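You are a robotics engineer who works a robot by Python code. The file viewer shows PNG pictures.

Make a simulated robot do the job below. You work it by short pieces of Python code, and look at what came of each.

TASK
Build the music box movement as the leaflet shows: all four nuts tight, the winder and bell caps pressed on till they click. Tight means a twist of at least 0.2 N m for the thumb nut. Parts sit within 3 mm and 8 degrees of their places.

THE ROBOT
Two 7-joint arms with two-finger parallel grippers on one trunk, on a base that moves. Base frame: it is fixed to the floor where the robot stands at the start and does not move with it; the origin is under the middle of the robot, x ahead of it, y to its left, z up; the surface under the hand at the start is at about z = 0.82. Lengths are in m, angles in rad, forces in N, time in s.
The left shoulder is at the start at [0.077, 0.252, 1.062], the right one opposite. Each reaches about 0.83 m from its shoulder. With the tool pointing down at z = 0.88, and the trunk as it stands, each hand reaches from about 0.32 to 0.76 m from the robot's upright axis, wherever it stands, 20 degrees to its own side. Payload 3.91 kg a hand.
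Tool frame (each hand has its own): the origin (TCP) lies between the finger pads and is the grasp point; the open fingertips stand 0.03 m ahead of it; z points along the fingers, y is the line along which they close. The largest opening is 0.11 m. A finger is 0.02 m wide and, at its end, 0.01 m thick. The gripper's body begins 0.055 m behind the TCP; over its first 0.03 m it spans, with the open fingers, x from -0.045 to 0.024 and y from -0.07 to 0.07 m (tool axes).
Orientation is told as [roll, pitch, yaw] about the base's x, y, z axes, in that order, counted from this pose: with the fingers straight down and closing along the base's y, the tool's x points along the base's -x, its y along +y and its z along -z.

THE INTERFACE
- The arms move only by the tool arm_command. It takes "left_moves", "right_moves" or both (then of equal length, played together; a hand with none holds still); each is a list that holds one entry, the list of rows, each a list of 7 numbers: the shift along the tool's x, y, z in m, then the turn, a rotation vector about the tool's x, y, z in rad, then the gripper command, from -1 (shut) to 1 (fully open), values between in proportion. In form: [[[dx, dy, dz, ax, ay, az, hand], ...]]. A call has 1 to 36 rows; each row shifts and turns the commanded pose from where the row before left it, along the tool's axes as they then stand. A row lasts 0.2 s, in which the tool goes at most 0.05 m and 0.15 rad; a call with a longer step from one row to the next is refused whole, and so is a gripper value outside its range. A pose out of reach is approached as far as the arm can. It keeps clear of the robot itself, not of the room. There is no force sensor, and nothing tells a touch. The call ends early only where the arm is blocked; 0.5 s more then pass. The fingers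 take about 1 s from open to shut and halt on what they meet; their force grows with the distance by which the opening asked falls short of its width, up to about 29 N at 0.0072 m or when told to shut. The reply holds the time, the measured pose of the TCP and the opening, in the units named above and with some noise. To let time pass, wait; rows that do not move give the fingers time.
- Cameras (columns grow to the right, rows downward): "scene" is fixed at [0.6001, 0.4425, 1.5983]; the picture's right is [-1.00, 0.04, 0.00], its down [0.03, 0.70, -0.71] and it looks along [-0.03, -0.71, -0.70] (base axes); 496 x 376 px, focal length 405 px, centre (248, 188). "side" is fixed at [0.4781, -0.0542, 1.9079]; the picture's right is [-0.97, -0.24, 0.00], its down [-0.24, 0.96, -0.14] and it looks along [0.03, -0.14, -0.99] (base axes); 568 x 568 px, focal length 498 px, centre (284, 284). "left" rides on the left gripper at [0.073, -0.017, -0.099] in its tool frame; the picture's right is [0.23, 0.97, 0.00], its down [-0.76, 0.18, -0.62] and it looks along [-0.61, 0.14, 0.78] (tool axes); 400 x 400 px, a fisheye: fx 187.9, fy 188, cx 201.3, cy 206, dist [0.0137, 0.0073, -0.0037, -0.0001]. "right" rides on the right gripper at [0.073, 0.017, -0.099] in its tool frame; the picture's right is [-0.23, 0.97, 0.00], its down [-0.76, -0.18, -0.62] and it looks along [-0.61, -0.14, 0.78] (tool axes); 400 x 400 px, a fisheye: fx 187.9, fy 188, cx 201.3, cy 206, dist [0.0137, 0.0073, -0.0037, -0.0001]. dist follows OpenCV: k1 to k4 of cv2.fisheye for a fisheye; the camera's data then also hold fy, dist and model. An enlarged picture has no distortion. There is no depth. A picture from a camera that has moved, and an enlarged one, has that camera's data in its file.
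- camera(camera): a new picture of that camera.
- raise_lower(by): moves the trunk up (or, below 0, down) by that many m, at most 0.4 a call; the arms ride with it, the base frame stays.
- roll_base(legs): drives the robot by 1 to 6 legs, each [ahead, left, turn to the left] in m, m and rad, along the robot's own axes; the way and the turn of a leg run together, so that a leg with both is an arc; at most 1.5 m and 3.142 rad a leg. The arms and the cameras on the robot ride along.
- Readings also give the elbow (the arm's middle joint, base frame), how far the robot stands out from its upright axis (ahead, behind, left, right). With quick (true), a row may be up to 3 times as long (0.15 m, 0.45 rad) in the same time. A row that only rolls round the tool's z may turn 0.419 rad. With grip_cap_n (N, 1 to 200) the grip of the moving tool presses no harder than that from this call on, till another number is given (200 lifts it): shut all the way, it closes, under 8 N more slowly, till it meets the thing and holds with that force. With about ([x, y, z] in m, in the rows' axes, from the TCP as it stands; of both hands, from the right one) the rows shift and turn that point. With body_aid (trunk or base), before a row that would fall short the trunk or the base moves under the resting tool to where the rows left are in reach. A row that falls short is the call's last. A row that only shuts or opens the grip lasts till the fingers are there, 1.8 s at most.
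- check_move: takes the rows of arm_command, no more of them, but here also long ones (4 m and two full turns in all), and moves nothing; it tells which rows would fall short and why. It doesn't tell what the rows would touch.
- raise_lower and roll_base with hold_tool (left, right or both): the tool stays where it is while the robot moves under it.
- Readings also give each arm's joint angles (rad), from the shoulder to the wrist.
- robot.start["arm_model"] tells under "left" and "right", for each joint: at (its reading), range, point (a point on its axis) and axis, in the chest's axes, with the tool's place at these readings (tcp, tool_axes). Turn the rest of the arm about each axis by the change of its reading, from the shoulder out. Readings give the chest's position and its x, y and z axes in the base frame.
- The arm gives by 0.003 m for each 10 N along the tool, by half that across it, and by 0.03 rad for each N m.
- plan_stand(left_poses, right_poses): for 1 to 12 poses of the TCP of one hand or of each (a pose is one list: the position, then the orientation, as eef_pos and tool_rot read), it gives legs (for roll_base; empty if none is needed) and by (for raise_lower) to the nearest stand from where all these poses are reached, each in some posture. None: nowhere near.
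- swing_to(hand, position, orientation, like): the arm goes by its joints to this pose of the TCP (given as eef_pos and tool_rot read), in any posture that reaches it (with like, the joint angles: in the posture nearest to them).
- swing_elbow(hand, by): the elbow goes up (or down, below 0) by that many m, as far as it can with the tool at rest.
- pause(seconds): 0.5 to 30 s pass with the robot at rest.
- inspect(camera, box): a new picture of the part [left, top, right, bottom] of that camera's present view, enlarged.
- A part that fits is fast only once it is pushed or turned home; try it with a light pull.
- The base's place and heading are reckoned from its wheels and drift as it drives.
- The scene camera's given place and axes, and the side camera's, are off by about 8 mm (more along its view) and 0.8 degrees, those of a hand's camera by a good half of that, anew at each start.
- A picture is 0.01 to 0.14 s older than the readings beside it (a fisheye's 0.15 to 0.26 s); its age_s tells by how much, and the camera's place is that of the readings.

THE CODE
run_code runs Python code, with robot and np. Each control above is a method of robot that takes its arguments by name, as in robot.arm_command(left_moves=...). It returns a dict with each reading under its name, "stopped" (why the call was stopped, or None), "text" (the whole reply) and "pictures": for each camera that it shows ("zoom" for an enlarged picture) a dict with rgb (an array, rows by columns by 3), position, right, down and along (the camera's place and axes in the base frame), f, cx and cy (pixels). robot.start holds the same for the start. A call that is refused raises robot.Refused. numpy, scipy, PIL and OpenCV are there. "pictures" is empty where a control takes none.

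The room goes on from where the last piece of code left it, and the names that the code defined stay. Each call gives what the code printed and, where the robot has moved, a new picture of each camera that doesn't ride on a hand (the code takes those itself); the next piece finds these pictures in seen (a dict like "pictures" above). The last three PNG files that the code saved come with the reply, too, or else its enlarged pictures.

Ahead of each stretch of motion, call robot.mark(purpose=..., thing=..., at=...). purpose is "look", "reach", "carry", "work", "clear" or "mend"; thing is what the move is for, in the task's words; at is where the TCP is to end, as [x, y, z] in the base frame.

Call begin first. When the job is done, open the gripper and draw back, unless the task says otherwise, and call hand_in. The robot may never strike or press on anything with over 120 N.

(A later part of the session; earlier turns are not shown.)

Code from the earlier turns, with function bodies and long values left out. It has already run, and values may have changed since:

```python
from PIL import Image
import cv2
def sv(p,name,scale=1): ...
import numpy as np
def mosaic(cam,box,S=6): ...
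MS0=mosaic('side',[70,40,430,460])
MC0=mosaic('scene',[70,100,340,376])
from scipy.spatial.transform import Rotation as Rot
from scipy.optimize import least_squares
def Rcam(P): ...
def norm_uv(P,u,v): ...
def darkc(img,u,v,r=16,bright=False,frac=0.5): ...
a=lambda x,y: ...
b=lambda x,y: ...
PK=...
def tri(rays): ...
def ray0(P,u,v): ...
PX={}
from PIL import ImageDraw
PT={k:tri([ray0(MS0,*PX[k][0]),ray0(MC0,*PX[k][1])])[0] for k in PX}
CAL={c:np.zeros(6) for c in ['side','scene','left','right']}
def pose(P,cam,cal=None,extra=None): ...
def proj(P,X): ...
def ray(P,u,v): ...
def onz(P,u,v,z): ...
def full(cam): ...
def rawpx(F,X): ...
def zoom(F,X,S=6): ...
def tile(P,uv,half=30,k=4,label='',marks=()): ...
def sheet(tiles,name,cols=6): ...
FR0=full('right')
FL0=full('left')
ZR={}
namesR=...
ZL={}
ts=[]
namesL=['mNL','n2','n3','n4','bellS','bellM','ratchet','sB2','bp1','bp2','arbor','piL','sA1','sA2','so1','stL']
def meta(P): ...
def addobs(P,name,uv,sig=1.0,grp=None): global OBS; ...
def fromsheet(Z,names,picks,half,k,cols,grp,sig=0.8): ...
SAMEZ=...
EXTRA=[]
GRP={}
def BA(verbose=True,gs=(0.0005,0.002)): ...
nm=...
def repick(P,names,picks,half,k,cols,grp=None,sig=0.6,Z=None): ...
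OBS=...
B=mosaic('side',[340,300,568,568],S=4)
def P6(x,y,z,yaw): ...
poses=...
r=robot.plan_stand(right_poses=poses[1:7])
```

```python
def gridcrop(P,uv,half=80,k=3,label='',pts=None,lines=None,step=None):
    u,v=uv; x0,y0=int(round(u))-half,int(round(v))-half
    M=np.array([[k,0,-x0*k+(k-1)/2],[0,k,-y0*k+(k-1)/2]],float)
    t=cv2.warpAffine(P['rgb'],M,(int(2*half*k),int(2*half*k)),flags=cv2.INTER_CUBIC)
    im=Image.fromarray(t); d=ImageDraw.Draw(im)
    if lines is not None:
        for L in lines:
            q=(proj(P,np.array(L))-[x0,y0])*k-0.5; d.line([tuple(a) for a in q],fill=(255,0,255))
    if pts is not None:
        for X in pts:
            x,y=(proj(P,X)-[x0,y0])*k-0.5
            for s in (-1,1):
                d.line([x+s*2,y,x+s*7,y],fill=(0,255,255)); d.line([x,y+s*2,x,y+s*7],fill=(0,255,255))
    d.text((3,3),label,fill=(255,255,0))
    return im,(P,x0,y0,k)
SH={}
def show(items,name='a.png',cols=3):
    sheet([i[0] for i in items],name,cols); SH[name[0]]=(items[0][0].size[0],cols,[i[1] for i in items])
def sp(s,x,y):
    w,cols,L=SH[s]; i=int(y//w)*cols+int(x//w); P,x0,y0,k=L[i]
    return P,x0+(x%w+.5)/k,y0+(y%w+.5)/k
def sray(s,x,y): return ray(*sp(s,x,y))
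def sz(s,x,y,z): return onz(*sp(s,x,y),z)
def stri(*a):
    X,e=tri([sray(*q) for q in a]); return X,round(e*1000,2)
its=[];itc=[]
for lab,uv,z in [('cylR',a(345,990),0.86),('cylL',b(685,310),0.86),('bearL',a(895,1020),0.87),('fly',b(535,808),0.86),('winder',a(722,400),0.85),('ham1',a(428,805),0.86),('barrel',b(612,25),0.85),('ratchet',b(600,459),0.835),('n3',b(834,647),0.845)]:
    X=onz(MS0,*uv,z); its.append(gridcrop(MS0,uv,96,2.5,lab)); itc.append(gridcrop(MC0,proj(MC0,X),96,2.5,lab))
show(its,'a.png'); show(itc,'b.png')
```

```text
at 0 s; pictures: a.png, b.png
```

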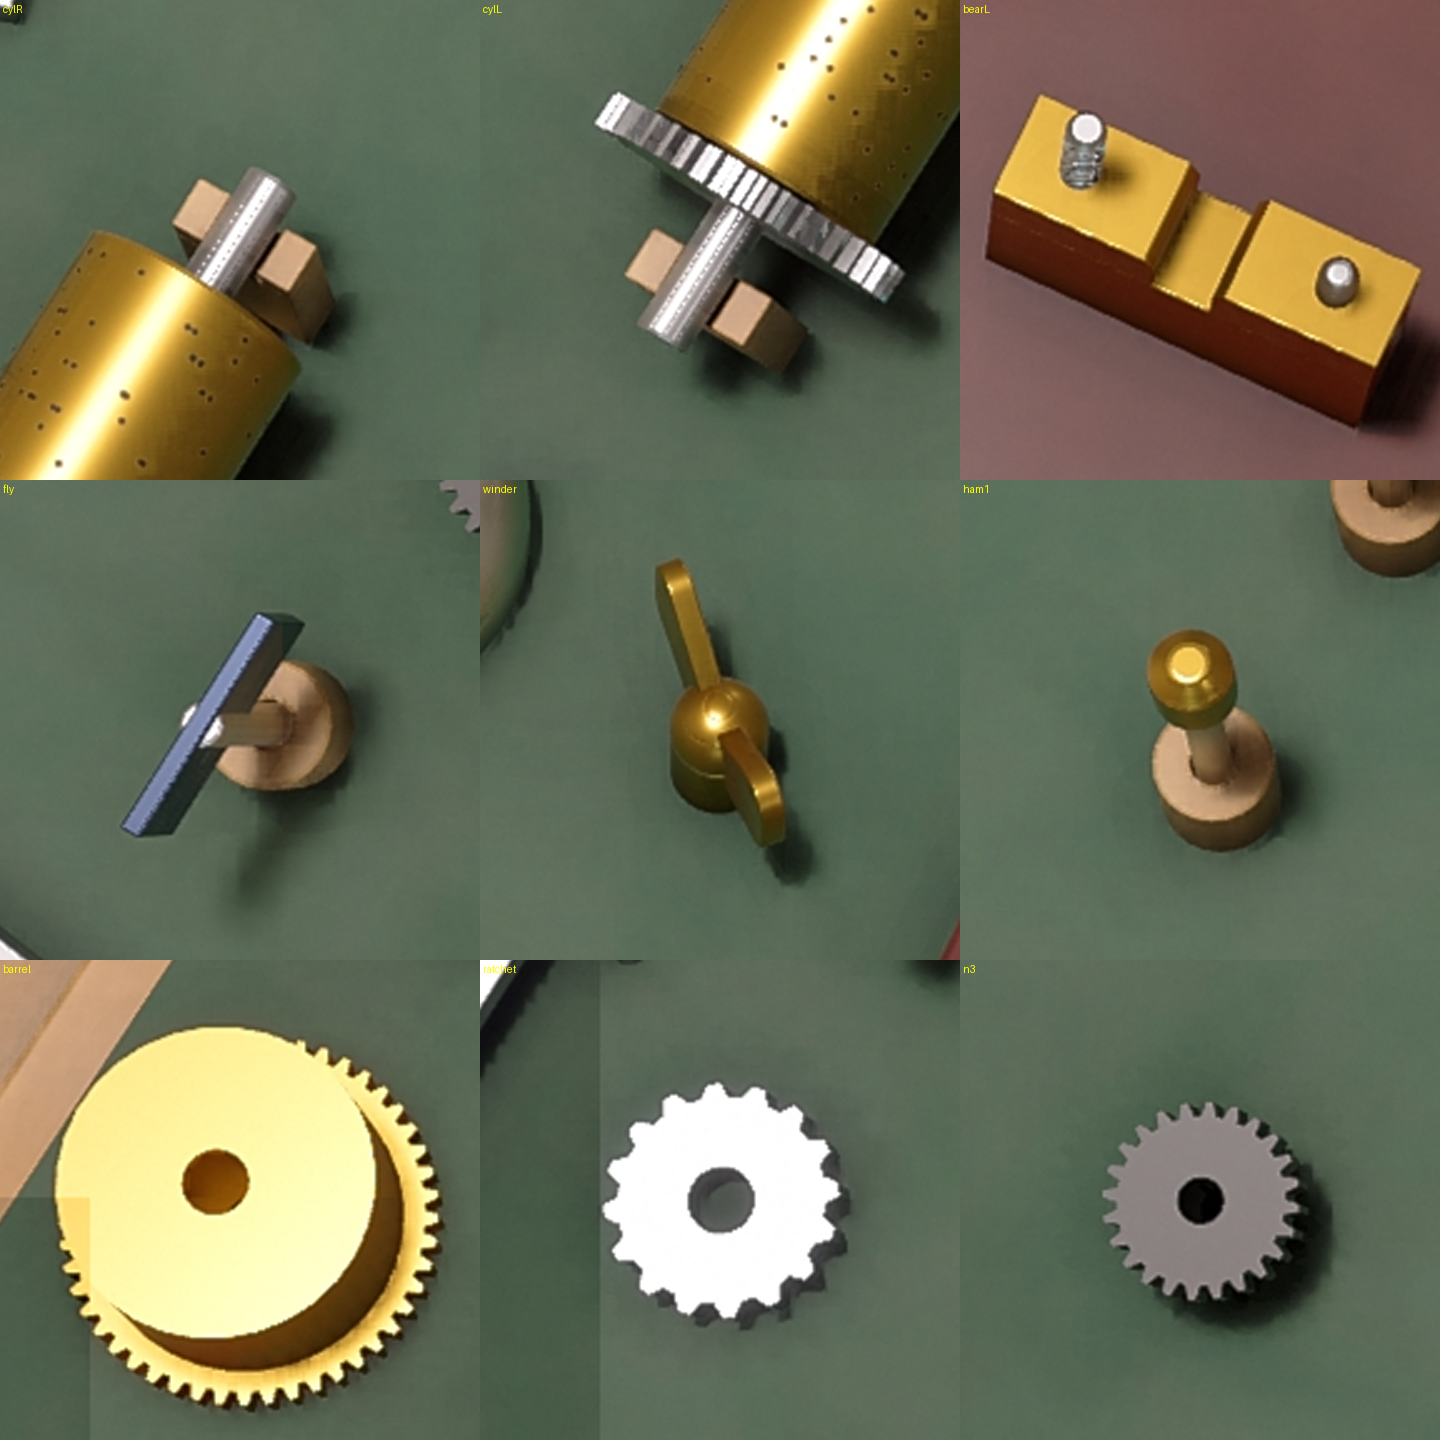

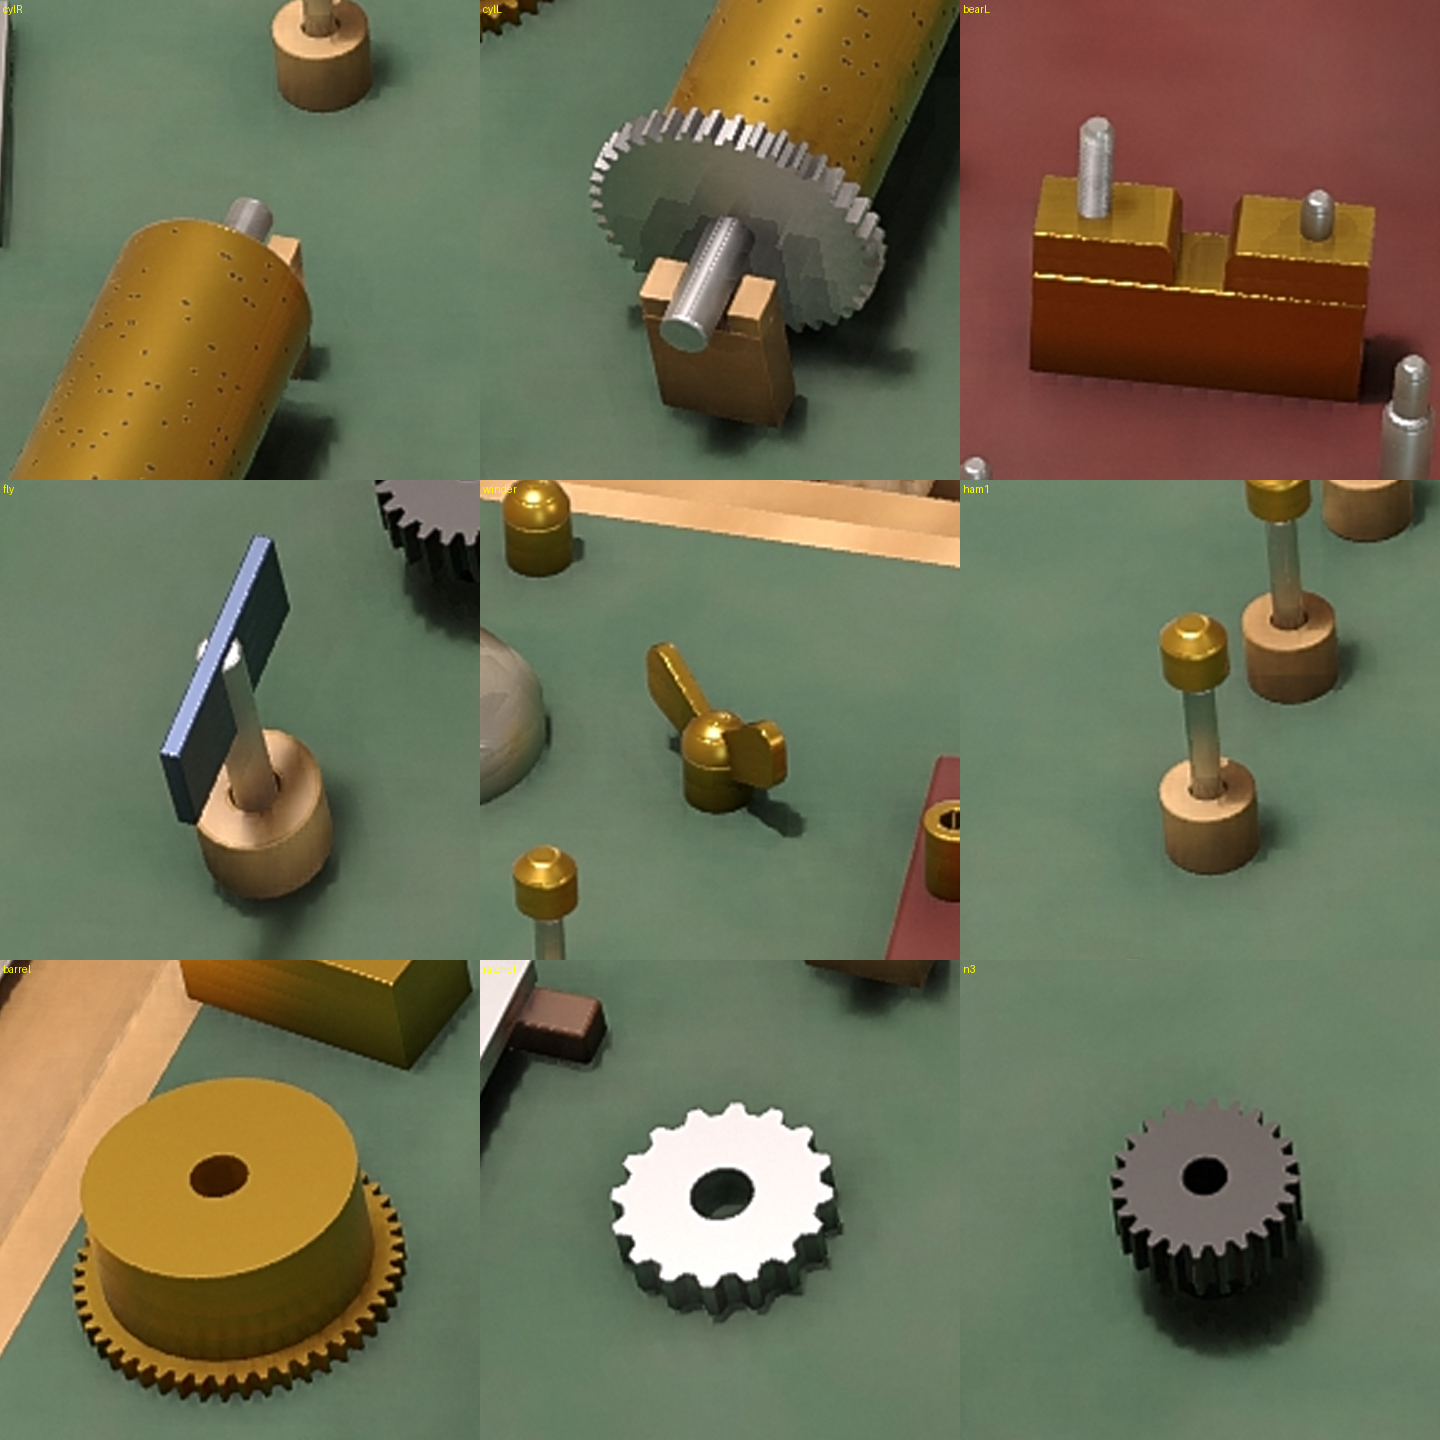

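```python
T=lambda p,q:stri(('a',*p),('b',*q))
G={}
for k,(p,q) in dict(
 cylL=((662,338),(684,335)), cylR=((272,181),(251,213)),
 bl1=((1042,95),(1044,177)), bl2=((994,193),(1035,234)), bl3=((1374,366),(1368,265)), bl4=((1420,270),(1374,208)),
 blb2=((987,258),(1031,368)), blb3=((1356,428),(1358,401)), slot1=((1152,282),(1175,287)), slot2=((1210,309),(1226,290)),
 fly1=((263,618),(262,537)), fly2=((130,831),(171,755)), flyb1=((298,622),(284,608)), flyb2=((166,831),(188,822)), flyhole=((272,724),(256,793)),
 ham1=((1187,664),(1192,623)), ham1hole=((1213,764),(1207,790)), wind=((719,709),(717,718)), w1=((670,568),(662,647)), w2=((772,826),(778,745)),
 ).items():
    X,e=T(p,q); G[k]=X; print(k,X,e)
for k in PT: print(k,PT[k])
def tri2(s,c): return tri([ray(MS0,s[0]+.5,s[1]+.5),ray(MC0,c[0]+.5,c[1]+.5)])
for k,(s_,c_) in dict(plFR=(a(838,443),(1050,171)),plFL=(a(510,1101),(952,549)),plNL=(a(1020,1338),(1421,599)),ham2=(a(497,668),(862,273)),ham3=(a(570,555),(893,210)),
   cap1=(a(682,165),(890,62)),cap2=(b(925,860),(1008,1159)),cap3=(b(1249,785),(1286,1017))).items():
    X,e=tri2(s_,c_); G[k]=X; print(k,X,e)
print('cyl len',np.linalg.norm(G['cylL']-G['cylR']))
```

```text
cylL [ 0.7356 -0.1573  0.8557] 0.01
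cylR [ 0.6768 -0.3464  0.8561] 0.01
bl1 [ 0.51   -0.3833  0.8735] 0.13
bl2 [ 0.5131 -0.3675  0.874 ] 0.01
bl3 [ 0.4548 -0.3557  0.8741] 0.11
bl4 [ 0.4518 -0.3709  0.8739] 0.04
blb2 [ 0.5129 -0.3678  0.8409] 0.01
blb3 [ 0.4545 -0.3557  0.8407] 0.14
slot1 [ 0.4882 -0.3631  0.8638] 0.21
slot2 [ 0.4792 -0.361   0.8645] 0.19
fly1 [ 0.7298 -0.007   0.8808] 0.04
fly2 [0.7394 0.0248 0.8807] 0.13
flyb1 [ 0.7292 -0.0068  0.8631] 0.14
flyb2 [0.7393 0.025  0.8634] 0.16
flyhole [0.7344 0.0088 0.8414] 0.16
ham1 [ 0.6662 -0.4096  0.8838] 0.04
ham1hole [ 0.6663 -0.4099  0.8428] 0.08
wind [ 0.6018 -0.5949  0.8492] 0.03
w1 [ 0.613  -0.6114  0.856 ] 0.44
w2 [ 0.5892 -0.5754  0.856 ] 0.28
mFR [ 0.6831 -0.7177  0.829 ]
mNR [ 0.305  -0.5994  0.829 ]
mFL [0.9152 0.0235 0.829 ]
mNL [0.5372 0.1421 0.829 ]
bellL [ 0.6671 -0.6185  0.8497]
sA1 [ 0.7334 -0.418   0.8369]
sA2 [ 0.7328 -0.3779  0.8369]
bk1 [ 0.7936 -0.3439  0.851 ]
bk2 [ 0.7802 -0.3371  0.851 ]
bk3 [ 0.7668 -0.3303  0.851 ]
barrel [ 0.7892 -0.2688  0.8551]
cb1 [ 0.8038 -0.1386  0.8426]
cb2 [ 0.8277 -0.0623  0.8426]
ratchet [ 0.7511 -0.1155  0.8368]
n1 [ 0.8689 -0.0091  0.851 ]
n2 [ 0.7065 -0.0366  0.851 ]
n3 [ 0.6497 -0.0702  0.851 ]
n4 [ 0.5504 -0.0891  0.851 ]
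sB1 [0.7906 0.0445 0.8369]
sB2 [0.7538 0.0602 0.8369]
bellS [0.6431 0.0736 0.8489]
bellM [0.5715 0.0781 0.8488]
so3 [ 0.5546 -0.548   0.8562]
so2 [ 0.5665 -0.491   0.8562]
so1 [ 0.5797 -0.4274  0.8562]
po3 [ 0.5146 -0.5396  0.9071]
po2 [ 0.5264 -0.4827  0.9072]
po1 [ 0.5396 -0.4192  0.9071]
stL [ 0.5022 -0.3736  0.894 ]
piL [ 0.463  -0.3655  0.8821]
stC1 [ 0.4072 -0.407   0.8798]
bp1 [ 0.5559 -0.3358  0.8539]
bp2 [ 0.5265 -0.3296  0.8539]
arbor [ 0.4526 -0.3172  0.8862]
cbA [ 0.8399 -0.1758  0.8421]
cbB [ 0.7833 -0.1579  0.8426]
cbC [ 0.8219 -0.0346  0.8426]
cbD [ 0.8783 -0.0522  0.8425]
plFR [ 0.5558 -0.5926  0.838 ] 0.00010492309430636049
plFL [ 0.613  -0.3148  0.8404] 0.0003481316330255054
plNL [ 0.412  -0.2736  0.8393] 4.951691658136554e-05
ham2 [ 0.651  -0.4577  0.8828] 0.0002393701526725726
ham3 [ 0.6361 -0.5054  0.8826] 0.0001584795780631672
cap1 [ 0.6384 -0.6819  0.8488] 1.2705995348900821e-05
cap2 [ 0.6002 -0.0064  0.8489] 0.0003127607005622422
cap3 [ 0.4968 -0.0585  0.8492] 0.0002564567812341586
cyl len 0.1980603031403514
at 0 s; pictures: none, as the robot has not moved
```

```python
def plateframe():
    d=PT['po3']-PT['po1']; e=PT['so3']-PT['so1']; U=(d+e); U[2]=0; U/=np.linalg.norm(U); V=np.array([-U[1],U[0],0])
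    O=(PT['stL']+PT['piL'])/2; O[2]=0
    return O,U,V
O,U,V=plateframe()
def W(u,v,z): return O+U*u+V*v+np.array([0,0,z])
def uvz(X): return np.array([(X-O)@U,(X-O)@V,X[2]])
print(O,U,V,np.degrees(np.arctan2(V[1],V[0])))
for k in ['so1','so2','so3','po1','po2','po3','stL','piL','stC1','bp1','bp2','arbor']: print(k,uvz(PT[k]))
for k in ['bl1','bl2','bl3','bl4','slot1','slot2','plFR','plFL','plNL']: print(k,uvz(G[k]))
for k,uv,z in [('stR',(1236,128),0.894),('piR',(1315,154),0.882),('stC2',(1403,222),0.88)]:
    print(k,uvz(onz(MC0,uv[0]+.5,uv[1]+.5,z)))
print('bed',uvz(tri2(a(1130,1051),(1417,396))[0]),uvz(tri2(a(1275,740),(1431,223))[0]))
def circ(C,r,n=np.array([0,0,1.]),N=48):
    n=n/np.linalg.norm(n); e1=np.cross(n,[0,0,1.]) if abs(n[2])<0.9 else np.array([1.,0,0]); e1=e1-n*(e1@n); e1/=np.linalg.norm(e1); e2=np.cross(n,e1)
    t=np.linspace(0,2*np.pi,N+1); return C+r*(np.outer(np.cos(t),e1)+np.outer(np.sin(t),e2))
def rect(u0,u1,v0,v1,z): return [W(u0,v0,z),W(u1,v0,z),W(u1,v1,z),W(u0,v1,z),W(u0,v0,z)]
ax=(G['cylR']-G['cylL']); ax[2]=0; ax/=np.linalg.norm(ax); c0=G['cylL'].copy(); c0[2]=0.856
L=[circ(c0,0.004,ax),circ(c0+ax*0.198,0.004,ax),circ(c0+ax*0.021,0.025,ax),circ(c0+ax*0.026,0.025,ax),circ(c0+ax*0.177,0.018,ax),circ(c0+ax*0.026,0.018,ax)]
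L+=[rect(0.168,0.184,-.03,.03,0.874),rect(0.027,0.155,-0.079,-0.051,0.861)]
pts=[W(0.176,0.02,0.894),W(0.176,-0.02,0.882),W(0.131,-0.065,0.88)]
its=[gridcrop(P,proj(P,X),96,2.5,'',pts,L) for P in (MS0,MC0) for X in (c0+ax*0.02,c0+ax*0.18,W(0.176,0,0.87))]
its[2]=gridcrop(MC0,proj(MC0,W(0.13,-0.065,0.86)),96,2.5,'',pts,L)
its+=[gridcrop(MC0,proj(MC0,X),96,2.5,'',pts,L) for X in (W(0.04,-0.065,0.86),(PT['cbC']+PT['cbD'])/2,PT['po1']-[0,0,0.03])]
show(its,'a.png')
```

```text
[ 0.4826 -0.3696  0.    ] [-0.2038 -0.979   0.    ] [ 0.979  -0.2038  0.    ] -11.75707686898315
so1 [0.0368 0.1069 0.8562]
so2 [0.1018 0.1069 0.8562]
so3 [0.16   0.1068 0.8562]
po1 [0.0369 0.066  0.9071]
po2 [0.1019 0.066  0.9072]
po3 [0.1599 0.066  0.9071]
stL [-0.     0.02   0.894]
piL [ 0.     -0.02    0.8821]
stC1 [ 0.052  -0.0661  0.8798]
bp1 [-0.048   0.0649  0.8539]
bp2 [-0.048   0.0348  0.8539]
arbor [-0.0452 -0.04    0.8862]
bl1 [0.0079 0.0296 0.8735]
bl2 [-0.0082  0.0295  0.874 ]
bl3 [-0.008  -0.03    0.8741]
bl4 [ 0.0076 -0.0299  0.8739]
slot1 [-0.0074  0.0042  0.8638]
slot2 [-0.0077 -0.005   0.8645]
plFR [0.2034 0.1172 0.838 ]
plFL [-0.0802  0.1165  0.8404]
plNL [-0.0795 -0.0886  0.8393]
stR [0.1766 0.0196 0.894 ]
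piR [ 0.1772 -0.0203  0.882 ]
stC2 [ 0.1311 -0.0663  0.88  ]
bed [ 0.028  -0.0799  0.8605] [ 0.1565 -0.08    0.8616]
at 0 s; pictures: a.png
```

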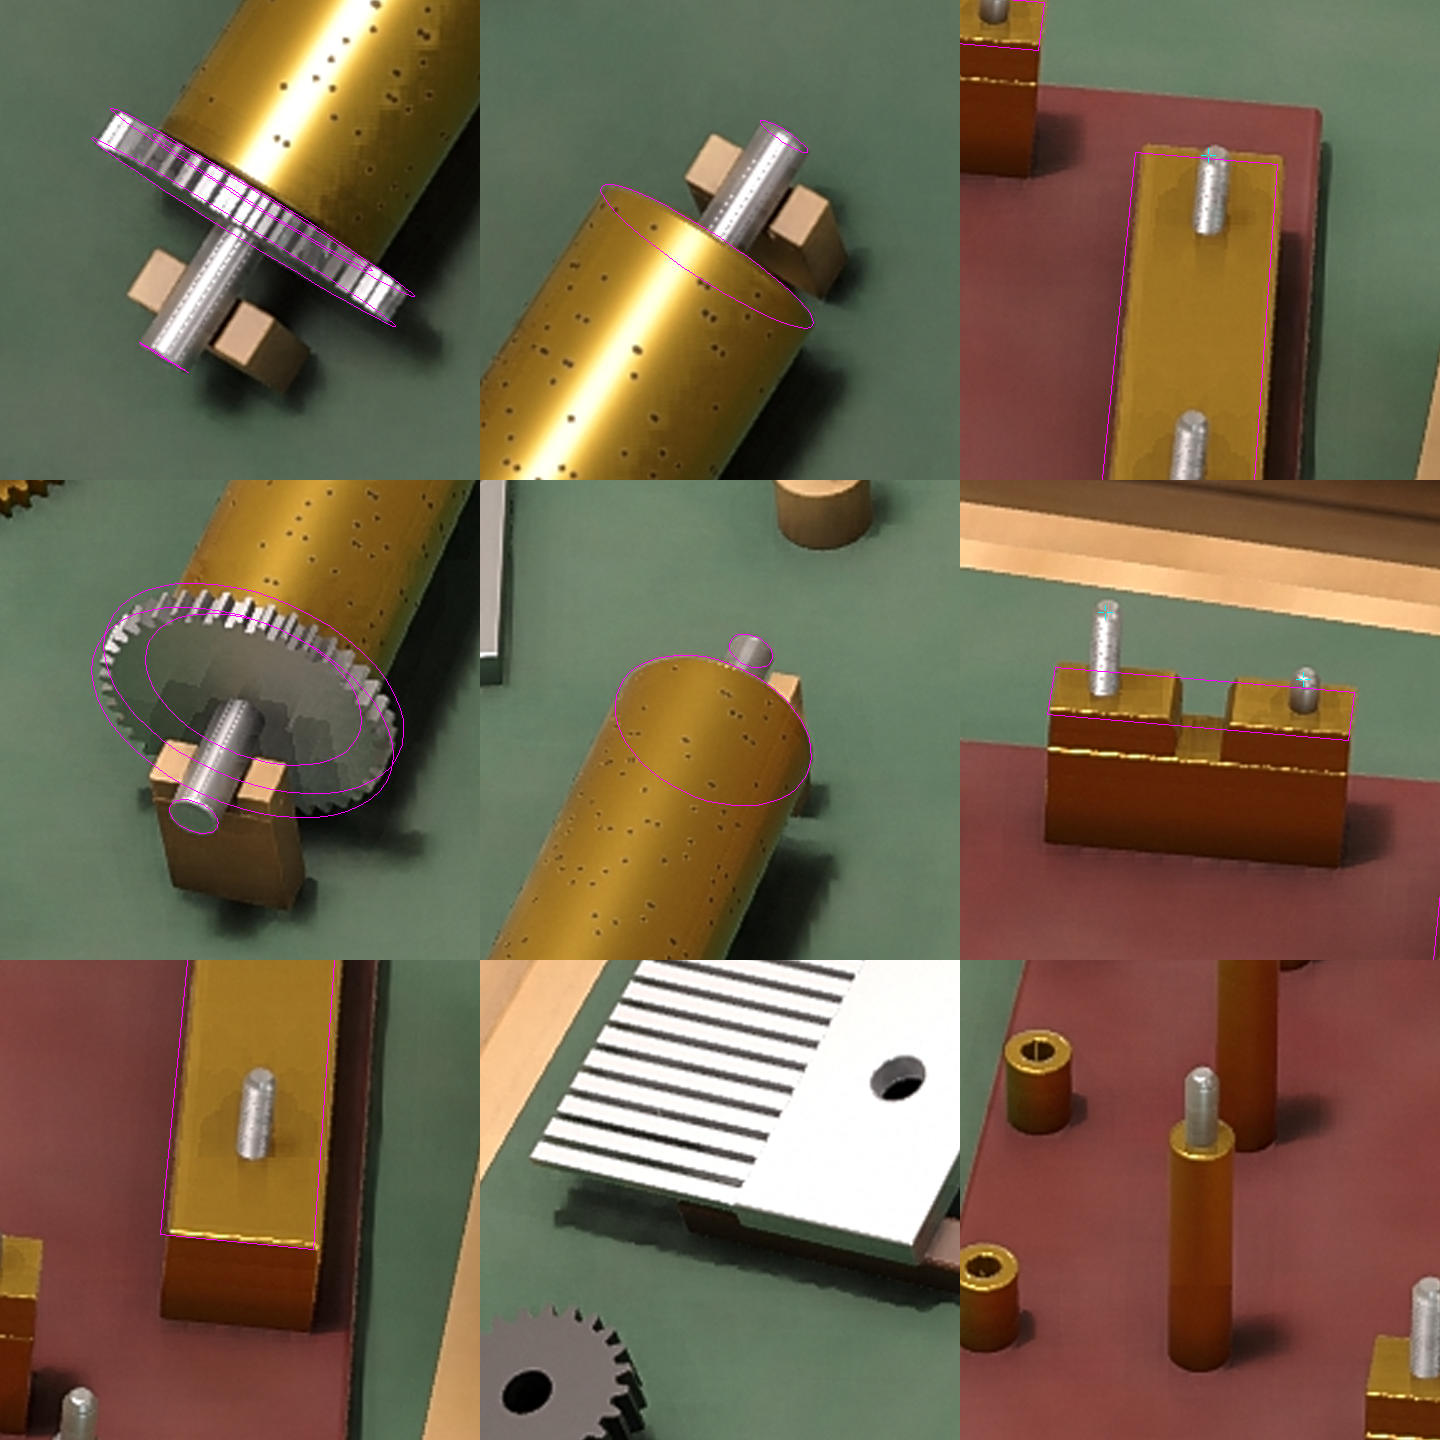

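```python
AM=robot.start['arm_model']
def fk(q,side='right',full=False):
    m=AM[side]; R=np.eye(3); t=np.zeros(3); pts=[]; axs=[]
    for i in range(7):
        p=np.array(m['point'][i]); ax_=np.array(m['axis'][i]); ax_=ax_/np.linalg.norm(ax_)
        pts.append(R@p+t); axs.append(R@ax_)
        Ri=Rot.from_rotvec(ax_*(q[i]-m['at'][i])).as_matrix()
        t=R@(p-Ri@p)+t; R=R@Ri
    X=R@np.array(m['tcp'])+t; Rt=R@np.array(m['tool_axes']).T
    return (X,Rt,np.array(pts),np.array(axs)) if full else (X,Rt)
R0t=np.diag([-1.,1,-1])
def toolR(roll,pitch,yaw): return Rot.from_euler('xyz',[roll,pitch,yaw]).as_matrix()@R0t
def ik(X,Rt,q0,side='right',margin=0.03,it=80):
    rg=np.array(AM[side]['range']); q=np.array(q0,float)
    for _ in range(it):
        x,R,pts,axs=fk(q,side,True)
        e=np.r_[X-x,0.3*Rot.from_matrix(Rt@R.T).as_rotvec()]
        if np.linalg.norm(e)<3e-4: break
        J=np.vstack([np.cross(axs,x-pts).T,0.3*axs.T])
        for _2 in range(3):
            dq=J.T@np.linalg.solve(J@J.T+1e-3*np.eye(6),e)
            bad=((q+dq<rg[:,0]+margin)&(dq<0)&(q<=rg[:,0]+margin+1e-6))|((q+dq>rg[:,1]-margin)&(dq>0)&(q>=rg[:,1]-margin-1e-6))
            if not bad.any(): break
            J[:,bad]=0
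        dq*=min(1,0.3/np.abs(dq).max()); q=np.clip(q+dq,rg[:,0]+margin,rg[:,1]-margin)
    return q,np.linalg.norm(e)
st=robot.start
Cp=np.array(st['chest position']); Cr=np.array(st['chest axes']).T
q0=np.array(st['right_joint angles'])
x,R,pts,axs=fk(q0,full=True); print(Cp+Cr@x, Cr@R); print((Cr@pts.T).T+Cp)
print('upper',np.linalg.norm(pts[3]-pts[1]),'fore',np.linalg.norm(pts[5]-pts[3]),'hand',np.linalg.norm(x-pts[5]))
KEY=dict(n1=(PT['n1'],0),sB=((PT['sB1']+PT['sB2'])/2,1.17),comb=(np.array([0.831,-0.105,0.84]),1.27),block=(PT['bk2'],-0.47),barrel=(PT['barrel'],0),bellL=(PT['bellL'],0),cap1=(G['cap1'],0),bellM=(PT['bellM'],0),
  c2=(W(0.132,-0.066,0.88),0),c1=(W(0.052,-0.066,0.88),0),arb=(W(-0.045,-0.04,0.88),0),sR=(W(0.178,0.02,0.89),0))
for (bx,by,bh) in [(0,0,0),(0.15,0,0.524),(0.15,0,0.26),(0.18,0,0.3),(0.18,0.05,0.2),(0.2,0.05,0.0),(0.2,0.1,-0.1),(0.18,0.0,0.4)]:
    Rb=Rot.from_euler('z',bh).as_matrix(); sh=np.array([bx,by,0])+Rb@np.array([0.077,-0.252,1.062])
    print((bx,by,bh),'edge gap %.2f'%(0.446-(bx*0.955-by*0.297)),{k:round(float(np.linalg.norm(v[0][:2]-sh[:2])),2) for k,v in KEY.items()})
sv(mosaic('scene',[300,0,496,376],S=3),'a.png')
```

```text
[ 0.439  -0.3757  1.118 ] [[-1.     -0.0008  0.0003]
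 [-0.0009  1.      0.0012]
 [-0.0003  0.0011 -1.    ]]
[[ 0.0768 -0.1809  1.0618]
 [ 0.0768 -0.2509  1.0618]
 [ 0.0935 -0.3291  1.1215]
 [ 0.16   -0.5016  1.2666]
 [ 0.256  -0.4757  1.2925]
 [ 0.4389 -0.376   1.308 ]
 [ 0.4389 -0.3759  1.253 ]]
upper 0.33417229057656533 fore 0.30867442383672133 hand 0.19003936435371135
(0, 0, 0) edge gap 0.45 {'n1': 0.83, 'sB': 0.76, 'comb': 0.77, 'block': 0.71, 'barrel': 0.71, 'bellL': 0.69, 'cap1': 0.71, 'bellM': 0.59, 'c2': 0.39, 'c1': 0.36, 'arb': 0.38, 'sR': 0.49}
(0.15, 0, 0.524) edge gap 0.30 {'n1': 0.55, 'sB': 0.49, 'comb': 0.49, 'block': 0.46, 'barrel': 0.46, 'bellL': 0.55, 'cap1': 0.58, 'bellM': 0.34, 'c2': 0.31, 'c1': 0.24, 'arb': 0.18, 'sR': 0.39}
(0.15, 0, 0.26) edge gap 0.30 {'n1': 0.62, 'sB': 0.56, 'comb': 0.55, 'block': 0.5, 'barrel': 0.5, 'bellL': 0.55, 'cap1': 0.58, 'bellM': 0.41, 'c2': 0.28, 'c1': 0.22, 'arb': 0.19, 'sR': 0.37}
(0.18, 0, 0.3) edge gap 0.27 {'n1': 0.58, 'sB': 0.52, 'comb': 0.52, 'block': 0.47, 'barrel': 0.46, 'bellL': 0.52, 'cap1': 0.56, 'bellM': 0.38, 'c2': 0.27, 'c1': 0.21, 'arb': 0.16, 'sR': 0.36}
(0.18, 0.05, 0.2) edge gap 0.29 {'n1': 0.59, 'sB': 0.52, 'comb': 0.53, 'block': 0.5, 'barrel': 0.49, 'bellL': 0.57, 'cap1': 0.6, 'bellM': 0.37, 'c2': 0.32, 'c1': 0.25, 'arb': 0.2, 'sR': 0.4}
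(0.2, 0.05, 0.0) edge gap 0.27 {'n1': 0.62, 'sB': 0.56, 'comb': 0.56, 'block': 0.52, 'barrel': 0.52, 'bellL': 0.57, 'cap1': 0.6, 'bellM': 0.41, 'c2': 0.31, 'c1': 0.24, 'arb': 0.21, 'sR': 0.39}
(0.2, 0.1, -0.1) edge gap 0.28 {'n1': 0.64, 'sB': 0.56, 'comb': 0.58, 'block': 0.56, 'barrel': 0.55, 'bellL': 0.62, 'cap1': 0.65, 'bellM': 0.4, 'c2': 0.36, 'c1': 0.29, 'arb': 0.26, 'sR': 0.44}
(0.18, 0.0, 0.4) edge gap 0.27 {'n1': 0.55, 'sB': 0.49, 'comb': 0.49, 'block': 0.45, 'barrel': 0.45, 'bellL': 0.52, 'cap1': 0.56, 'bellM': 0.36, 'c2': 0.29, 'c1': 0.21, 'arb': 0.15, 'sR': 0.36}
at 0 s; pictures: a.png
```

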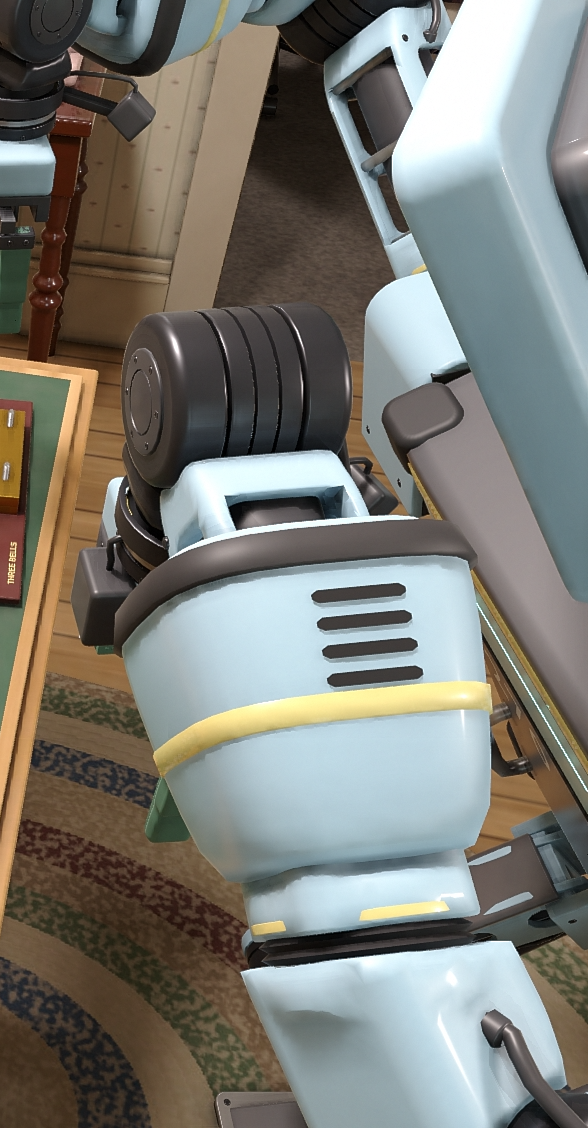

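```python
def chest_at(bx,by,bh):
    Rb=Rot.from_euler('z',bh).as_matrix(); return np.array([bx,by,0])+Rb@np.array([0.0617,-0.0014,1.0725]),Rb@Cr
def tryp(stand,X,yaw,q0):
    cp,cr=chest_at(*stand); q,e=ik(cr.T@(X-cp),cr.T@toolR(0,0,yaw),q0)
    el=cp+cr@fk(q,full=True)[2][3]
    return q,e,el
def walk(stand,seq):
    cp,cr=chest_at(*stand); q=q0.copy(); x,R=fk(q); X=cp+cr@x; yaw=stand[2]
    for name,Xt,yt in seq:
        n=int(max(np.linalg.norm(Xt-X)/0.04,abs(yt-yaw)/0.2))+1
        for i in range(1,n+1): q,e,el=tryp(stand,X+(Xt-X)*i/n,yaw+(yt-yaw)*i/n,q)
        X,yaw=Xt,yt; print('%8s'%name,np.round(q,2),'e %.1f'%(e*1000),'elbow',np.round(el,2))
h=lambda X,z:np.array([X[0],X[1],z])
for stand in [(0.10,0.10,0.4),(0.15,0.11,0.2)]:
    print(stand)
    walk(stand,[('cyl',np.array([0.706,-0.25,0.872]),-1.87),('cylP',W(0.089,0,0.885),-1.776),('comb',np.array([0.831,-0.105,0.865]),-1.87),('combP',W(0.092,-0.05,0.9),-1.776),
    ('sB',np.array([0.772,0.052,0.86]),-1.97),('sL',W(0,0,0.905),-1.776),('n1',h(PT['n1'],0.87),0),('c1',W(0.052,-0.066,0.92),0),('c1',W(0.052,-0.066,0.92),1.5),('c1',W(0.052,-0.066,0.92),-3),('arb',W(-0.045,-0.04,0.88),-0.5),('wind',h(G['wind'],0.865),-1.0),('so3',h(PT['so3'],0.93),-1),('block',h(PT['bk2'],0.865),-0.47)])
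```

```text
(0.1, 0.1, 0.4)
     cyl [ 0.33  1.99 -0.16  1.74  1.95 -1.13  2.37] e 0.1 elbow [ 0.44 -0.36  1.18]
    cylP [ 1.25  2.46 -1.45  1.97  2.09 -0.92  1.55] e 0.1 elbow [ 0.22 -0.38  1.25]
    comb [-0.47  2.36  0.52  1.21  2.2  -1.15  2.36] e 0.0 elbow [ 0.57 -0.22  1.17]
   combP [ 2.41  2.54 -1.48  2.08  1.49 -1.89  1.7 ] e 0.3 elbow [ 0.13 -0.4   1.  ]
      sB [ 2.58  0.63 -2.37  1.42  2.04 -1.15  2.92] e 0.2 elbow [ 0.58 -0.16  1.16]
      sL [ 2.56  2.32 -1.59  2.21  1.51 -1.97  2.05] e 0.1 elbow [ 0.2  -0.42  0.98]
      n1 [ 2.27  0.65 -1.91  0.88  1.82 -1.45  0.6 ] e 0.1 elbow [ 0.6  -0.16  1.09]
      c1 [ 2.43  2.54 -1.42  2.22  1.57 -1.98  0.07] e 3.5 elbow [ 0.13 -0.4   0.99]
      c1 [ 2.43  2.54 -1.42  2.22  1.57 -1.98 -1.43] e 3.5 elbow [ 0.13 -0.4   0.99]
      c1 [ 2.44  2.54 -1.42  2.17  1.55 -1.98  2.97] e 19.3 elbow [ 0.13 -0.4   0.99]
     arb [ 2.46  2.4  -1.65  2.43  1.52 -1.85  0.93] e 0.0 elbow [ 0.17 -0.41  0.99]
    wind [ 2.49  1.86 -1.74  0.98  1.39 -1.66  0.52] e 0.1 elbow [ 0.34 -0.43  1.03]
     so3 [ 2.47  2.04 -1.49  1.39  1.34 -1.91  0.7 ] e 0.0 elbow [ 0.28 -0.43  1.02]
   block [ 2.39  1.4  -1.92  1.21  1.64 -1.5   0.67] e 0.2 elbow [ 0.47 -0.37  1.07]
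(0.15, 0.11, 0.2)
     cyl [ 0.01  2.27  0.07  1.79  2.13 -0.94  2.33] e 0.0 elbow [ 0.46 -0.34  1.23]
    cylP [ 1.08  2.38 -1.22  2.05  2.08 -0.88  1.6 ] e 0.1 elbow [ 0.23 -0.39  1.26]
    comb [-0.57  2.54  0.71  1.25  2.14 -1.16  2.44] e 0.1 elbow [ 0.57 -0.24  1.16]
   combP [-0.59  0.77  1.56  2.16  1.47 -1.97  1.74] e 0.1 elbow [ 0.13 -0.41  0.97]
      sB [-1.02  2.54  1.56  1.45  1.59 -1.51  2.97] e 27.0 elbow [ 0.59 -0.23  1.06]
      sL [-0.47  0.99  1.4   2.28  1.53 -1.97  2.12] e 0.1 elbow [ 0.21 -0.44  0.98]
      n1 [-1.01  2.54  1.57  1.17  1.56 -1.51  0.77] e 34.8 elbow [ 0.59 -0.23  1.06]
      c1 [-0.89  0.74  1.71  2.3   1.65 -1.8   0.11] e 0.1 elbow [ 0.11 -0.41  1.04]
      c1 [-0.83  0.75  1.7   2.3   1.64 -1.84 -1.39] e 0.0 elbow [ 0.11 -0.41  1.03]
      c1 [-1.12  0.68  1.76  2.27  1.74 -1.59  2.97] e 20.3 elbow [ 0.09 -0.4   1.09]
     arb [-1.06  0.95  1.63  2.48  1.61 -1.56  0.99] e 2.3 elbow [ 0.17 -0.44  1.07]
    wind [-1.07  1.43  1.59  1.13  1.59 -1.54  0.62] e 0.0 elbow [ 0.33 -0.45  1.06]
     so3 [-1.01  1.24  1.75  1.49  1.56 -1.74  0.79] e 0.0 elbow [ 0.26 -0.46  1.07]
   block [-1.08  1.92  1.64  1.3   1.55 -1.57  0.74] e 0.2 elbow [ 0.48 -0.39  1.05]
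at 0 s; pictures: none, as the robot has not moved
```

```python
def rows_to(X0,Ra,X1,Rb,g,n=1):
    rows=[];X,R=X0.copy(),Ra.copy(); rv=Rot.from_matrix(Rb@Ra.T).as_rotvec()
    for i in range(1,n+1):
        Xn=X0+(X1-X0)*i/n; Rn=Rot.from_rotvec(rv*i/n).as_matrix()@Ra
        rows.append([*map(float,R.T@(Xn-X)),*map(float,Rot.from_matrix(R.T@Rn).as_rotvec()),g]); X,R=Xn,Rn
    return rows
def vcheck(side,stand,seq):
    Rb=Rot.from_euler('z',stand[2]).as_matrix(); X=np.array(st[side+'_eef_pos']); R=toolR(*st[side+'_tool_rot']); rows=[]
    for name,Xt,yaw in seq:
        Xn=Rb.T@(Xt-np.array([stand[0],stand[1],0])); Rn=Rb.T@toolR(0,0,yaw)
        rows+=rows_to(X,R,Xn,Rn,1.0); X,R=Xn,Rn
    return robot.check_move(**{side+'_moves':[rows]})['text']
Lt=[('n1',h(PT['n1'],0.87),0),('comb',np.array([0.831,-0.105,0.865]),1.27),('comb-',np.array([0.831,-0.105,0.865]),-1.87),('block',h(PT['bk2'],0.865),-0.47),('c2',W(0.132,-0.066,0.90),-0.5),('c2h',W(0.132,-0.066,0.97),-0.5),('c1',W(0.052,-0.066,0.9),-0.5),('sR',W(0.178,0.02,0.92),-0.5),('po3',W(0.16,0.066,0.93),-0.5),('arb',W(-0.045,-0.04,0.88),-0.5),('cap3',h(G['cap3'],0.865),0),('combP',W(0.092,-0.05,0.91),-1.776),('combP+',W(0.092,-0.05,0.91),1.366)]
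for stand in [(0.12,-0.25,-0.4),(0.13,-0.2,-0.4)]:
    print(stand)
    for t in Lt: print(' ',t[0],vcheck('left',stand,[t]))
```

```text
(0.12, -0.25, -0.4)
  n1 every row is in reach
  comb every row is in reach
  comb- left hand would fall short: row 1 (row 1: joint 6, 7 at its end (1 is at the shoulder); short by 0.209 m and 0.663 rad; another posture of the arm reaches the last pose; with body_aid the robot looks for a place from which the rows are in reach)
  block every row is in reach
  c2 every row is in reach
  c2h every row is in reach
  c1 every row is in reach
  sR every row is in reach
  po3 every row is in reach
  arb every row is in reach
  cap3 left hand would fall short: row 1 (row 1: joint 4 at its end (1 is at the shoulder); short by 0.122 m and 0.122 rad; the last pose is in reach with the trunk moved by 0.15 m; with body_aid the robot looks for a place from which the rows are in reach)
  combP every row is in reach
  combP+ every row is in reach
(0.13, -0.2, -0.4)
  n1 every row is in reach
  comb every row is in reach
  comb- left hand would fall short: row 1 (row 1: joint 7 at its end (1 is at the shoulder); short by 0.189 m and 0.646 rad; another posture of the arm reaches the last pose; with body_aid the robot looks for a place from which the rows are in reach)
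  block every row is in reach
  c2 every row is in reach
  c2h left hand would fall short: row 1 (row 1: the arm would meet the robot's body; short by 0.023 m and 0.0 rad; the last pose is in reach with the trunk moved by 0.05 m; with body_aid the robot looks for a place from which the rows are in reach)
  c1 every row is in reach
  sR left hand would fall short: row 1 (row 1: the arm would meet the robot's body; short by 0.046 m and 0.017 rad; no clear posture reaches the last pose from here; it does with the base -0.071 m ahead and -0.071 to the left; it does with the tool turned by [-0.262, 0.017, 0.0] rad about the base axes; with body_aid the robot looks for a place from which the rows are in reach)
  po3 left hand would fall short: row 1 (row 1: the arm would meet the robot's body; short by 0.025 m and 0.0 rad; no clear posture reaches the last pose from here; it does with the base 0.1 m ahead and 0.0 to the left; it does with the tool turned by [-0.262, 0.017, 0.0] rad about the base axes; with body_aid the robot looks for a place from which the rows are in reach)
  arb every row is in reach
  cap3 left hand would fall short: row 1 (row 1: joint 4 at its end (1 is at the shoulder); short by 0.096 m and 0.105 rad; the last pose is in reach with the trunk moved by 0.15 m; with body_aid the robot looks for a place from which the rows are in reach)
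  combP every row is in reach
  combP+ every row is in reach
at 0 s; pictures: scene, side
```

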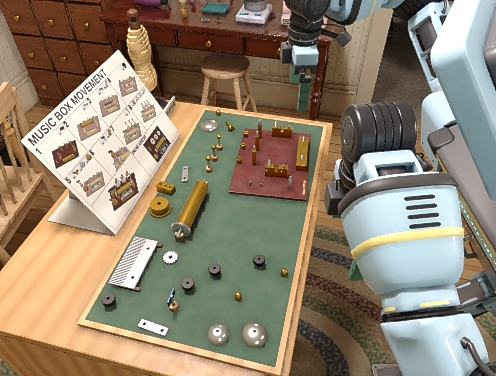

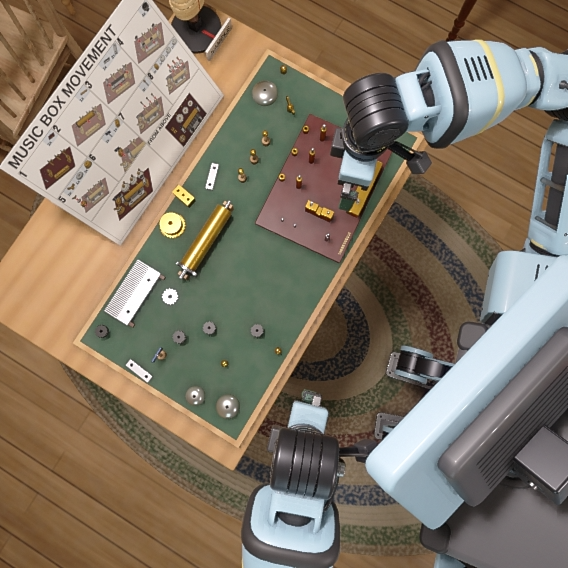

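```python
import time,re
def short(t):
    if 'every row is in reach' in t: return '.'
    m=re.search(r'short by ([\d.]+) m',t); why='B' if 'body' in t.split('short by')[0] else ('J'+''.join(re.findall(r'\d',re.search(r'joint ([\d, ]+)',t).group(1))) if 'joint' in t else 'F')
    return why+':%d'%(float(m.group(1))*1000)+('p' if 'another posture' in t else '')
Rt=[('n1',h(PT['n1'],0.87),0),('sB',np.array([0.772,0.052,0.86]),1.17),('comb',np.array([0.831,-0.105,0.865]),1.27),('block',h(PT['bk2'],0.865),-0.47),('c2',W(0.132,-0.066,0.90),-0.5),('c1',W(0.052,-0.066,0.9),-0.5),('c1h',W(0.052,-0.066,0.96),-0.5),('sL',W(0,0.02,0.92),-0.5),('sR',W(0.178,0.02,0.92),-0.5),('arb',W(-0.045,-0.04,0.88),-0.5),('n4',h(PT['n4'],0.87),0),('wind',h(G['wind'],0.865),-0.5),('cap1',h(G['cap1'],0.865),-0.5),('cap3',h(G['cap3'],0.865),0),('bellM',h(PT['bellM'],0.862),0)]
t0=time.time()
for stand in [(0.15,0,0.524),(0.10,0.10,0.4),(0.15,0.11,0.2),(0.19,0.13,0.0),(0.06,0.07,0.6)]:
    print(stand,{t[0]:short(vcheck('right',stand,[t])) for t in Rt},round(time.time()-t0))
```

```text
(0.15, 0, 0.524) {'n1': '.', 'sB': '.', 'comb': '.', 'block': '.', 'c2': 'J246:147p', 'c1': 'J4:213', 'c1h': 'J4:158', 'sL': '.', 'sR': 'J26:79p', 'arb': 'J4:179', 'n4': 'J4:48', 'wind': '.', 'cap1': '.', 'cap3': 'J4:101', 'bellM': '.'} 2
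(0.1, 0.1, 0.4) {'n1': '.', 'sB': '.', 'comb': '.', 'block': '.', 'c2': '.', 'c1': '.', 'c1h': '.', 'sL': '.', 'sR': '.', 'arb': '.', 'n4': '.', 'wind': '.', 'cap1': 'F:65', 'cap3': 'J4:38', 'bellM': '.'} 4
(0.15, 0.11, 0.2) {'n1': 'J2:50p', 'sB': 'J2:20p', 'comb': '.', 'block': '.', 'c2': '.', 'c1': '.', 'c1h': '.', 'sL': '.', 'sR': '.', 'arb': '.', 'n4': '.', 'wind': '.', 'cap1': 'F:34', 'cap3': 'J4:52', 'bellM': '.'} 6
(0.19, 0.13, 0.0) {'n1': 'J2:132p', 'sB': 'J2:110p', 'comb': 'J2:17p', 'block': '.', 'c2': '.', 'c1': '.', 'c1h': '.', 'sL': '.', 'sR': '.', 'arb': '.', 'n4': '.', 'wind': '.', 'cap1': 'F:41', 'cap3': 'J4:48', 'bellM': 'J2:64p'} 8
(0.06, 0.07, 0.6) {'n1': '.', 'sB': '.', 'comb': '.', 'block': '.', 'c2': 'J26:135p', 'c1': 'J26:83p', 'c1h': 'J26:64p', 'sL': '.', 'sR': '.', 'arb': 'J2:11p', 'n4': '.', 'wind': '.', 'cap1': 'F:66', 'cap3': 'J4:36', 'bellM': '.'} 10
at 0 s; pictures: scene, side
```

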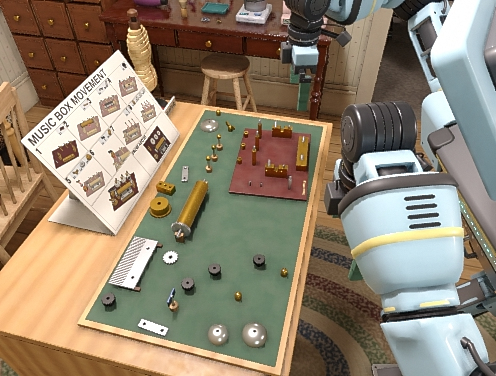

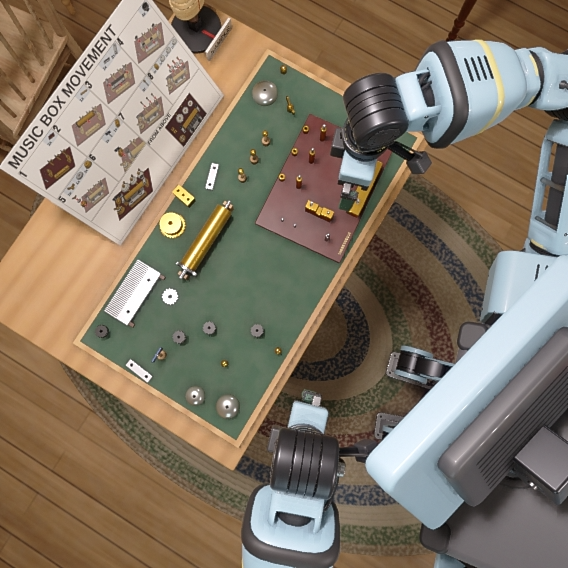

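```python
up=lambda X,dz:X+np.array([0,0,dz])
def seqs():
    cyl=np.array([0.706,-0.25,0.872]); comb=np.array([0.831,-0.105,0.865]); sB=np.array([0.772,0.052,0.86]); sA=np.array([0.733,-0.398,0.86])
    S={}
    S['cyl,comb']=[('',cyl,1.27),('',up(cyl,.08),1.27),('',W(.089,0,.95),1.366),('',W(.089,0,.885),1.366),('',W(.089,0,.95),1.366),('',up(comb,.07),1.27),('',comb,1.27),('',up(comb,.08),1.27),('',W(.092,-.05,.95),1.366),('',W(.092,-.05,.905),1.366),('',W(.092,-.05,.96),1.366),('',up(sB,.08),1.17),('',sB,1.17),('',up(sB,.09),1.17),('',W(0,0,.95),1.366),('',W(0,0,.905),1.366)]
    S['nuts']=[('',h(PT['n1'],.87),.3),('',h(PT['n1'],.95),.3),('',W(.052,-.066,.95),1.5),('',W(.052,-.066,.915),1.5),('',W(.052,-.066,.915),-.3),('',W(.052,-.066,.915),-2.1),('',W(.052,-.066,.95),-1),('',h(PT['n4'],.95),0),('',h(PT['n4'],.87),0),('',h(PT['n4'],.95),0),('',W(.132,-.066,.95),1.5),('',W(.132,-.066,.915),1.5),('',W(.132,-.066,.915),-.3),('',W(.132,-.066,.915),-2.1)]
    S['arb']=[('',h(PT['barrel'],.87),0),('',h(PT['barrel'],.95),0),('',W(-.045,-.04,.96),0),('',W(-.045,-.04,.88),0),('',W(-.045,-.04,.96),0),('',h(G['wind'],.95),-1),('',h(G['wind'],.865),-1),('',h(G['wind'],.95),-1),('',W(-.045,-.04,.95),-1.776),('',W(-.045,-.04,.91),-1.776),('',W(-.045,-.04,.95),-1.776),('',h(PT['bk2'],.95),-.47),('',h(PT['bk2'],.865),-.47)]
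    return S
for stand in [(0.10,0.10,0.4),(0.115,0.11,0.35),(0.10,0.12,0.4),(0.115,0.09,0.4),(0.085,0.10,0.4),(0.10,0.10,0.45)]:
    print(stand)
    for k,s_ in seqs().items(): print('   ',k,vcheck('right',stand,s_)[:230])
```

```text
(0.1, 0.1, 0.4)
    cyl,comb every row is in reach
    nuts every row is in reach
    arb every row is in reach
(0.115, 0.11, 0.35)
    cyl,comb every row is in reach
    nuts every row is in reach
    arb every row is in reach
(0.1, 0.12, 0.4)
    cyl,comb every row is in reach
    nuts every row is in reach
    arb every row is in reach
(0.115, 0.09, 0.4)
    cyl,comb every row is in reach
    nuts right hand would fall short: row 8, 9, 10, 11 (row 8: joint 4 at its end (1 is at the shoulder); short by 0.195 m and 0.559 rad; another posture of the arm reaches the last pose; with body_aid the robot looks for a place from whic
    arb every row is in reach
(0.085, 0.1, 0.4)
    cyl,comb every row is in reach
    nuts right hand would fall short: row 2 (row 2: joint 2 at its end (1 is at the shoulder); short by 0.03 m and 0.0 rad; another posture of the arm reaches the last pose; with body_aid the robot looks for a place from which the rows are
    arb every row is in reach
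(0.1, 0.1, 0.45)
    cyl,comb every row is in reach
    nuts every row is in reach
    arb every row is in reach
at 0 s; pictures: scene, side
```

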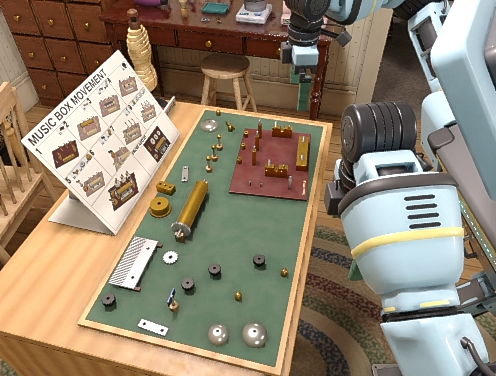

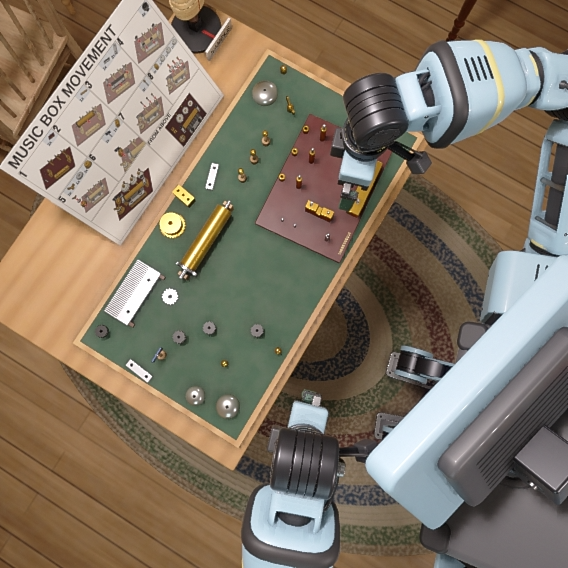

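```python
FS=full('side');FC=full('scene');FR0=full('right')
X0=np.array(st['right_eef_pos']); Rt0=toolR(*st['right_tool_rot'])
def fingerlines(X,R,gap):
    L=[]
    for s in (-1,1):
        y0=s*gap/2; y1=s*(gap/2+0.01)
        L.append([X+R@np.array(p) for p in [(-.01,y0,0),(-.01,y0,.03),(.01,y0,.03),(.01,y0,0)]])
        L.append([X+R@np.array(p) for p in [(-.01,y0,.03),(-.01,y1,.03),(.01,y1,.03),(.01,y0,.03)]])
    return L
L=fingerlines(X0,Rt0,0.11); its=[]; FZ0={}
for F in (FS,FC,FR0):
    for s_ in (1,-1):
        Xf=X0+Rt0@np.array([0,s_*0.058,0.02]); z=zoom(F,Xf); FZ0[(F['cam'],s_)]=z
        its.append(gridcrop(z,proj(z,Xf),120,2,F['cam']+str(s_),None,L))
show(its,'a.png')
PT['stR']=W(.178,.02,.894);PT['piR']=W(.178,-.02,.882);PT['stC2']=W(.132,-.066,.88)
nm=['stR','piR','stC2']
for k in nm: ZR[k]=zoom(FR0,PT[k])
show([gridcrop(ZR[k],proj(ZR[k],PT[k]),30,6,k,[PT[k]]) for k in nm]+[gridcrop(MC0,proj(MC0,PT[k]),30,6,k,[PT[k]]) for k in nm],'b.png')
```

```text
at 0 s; pictures: a.png, b.png
```

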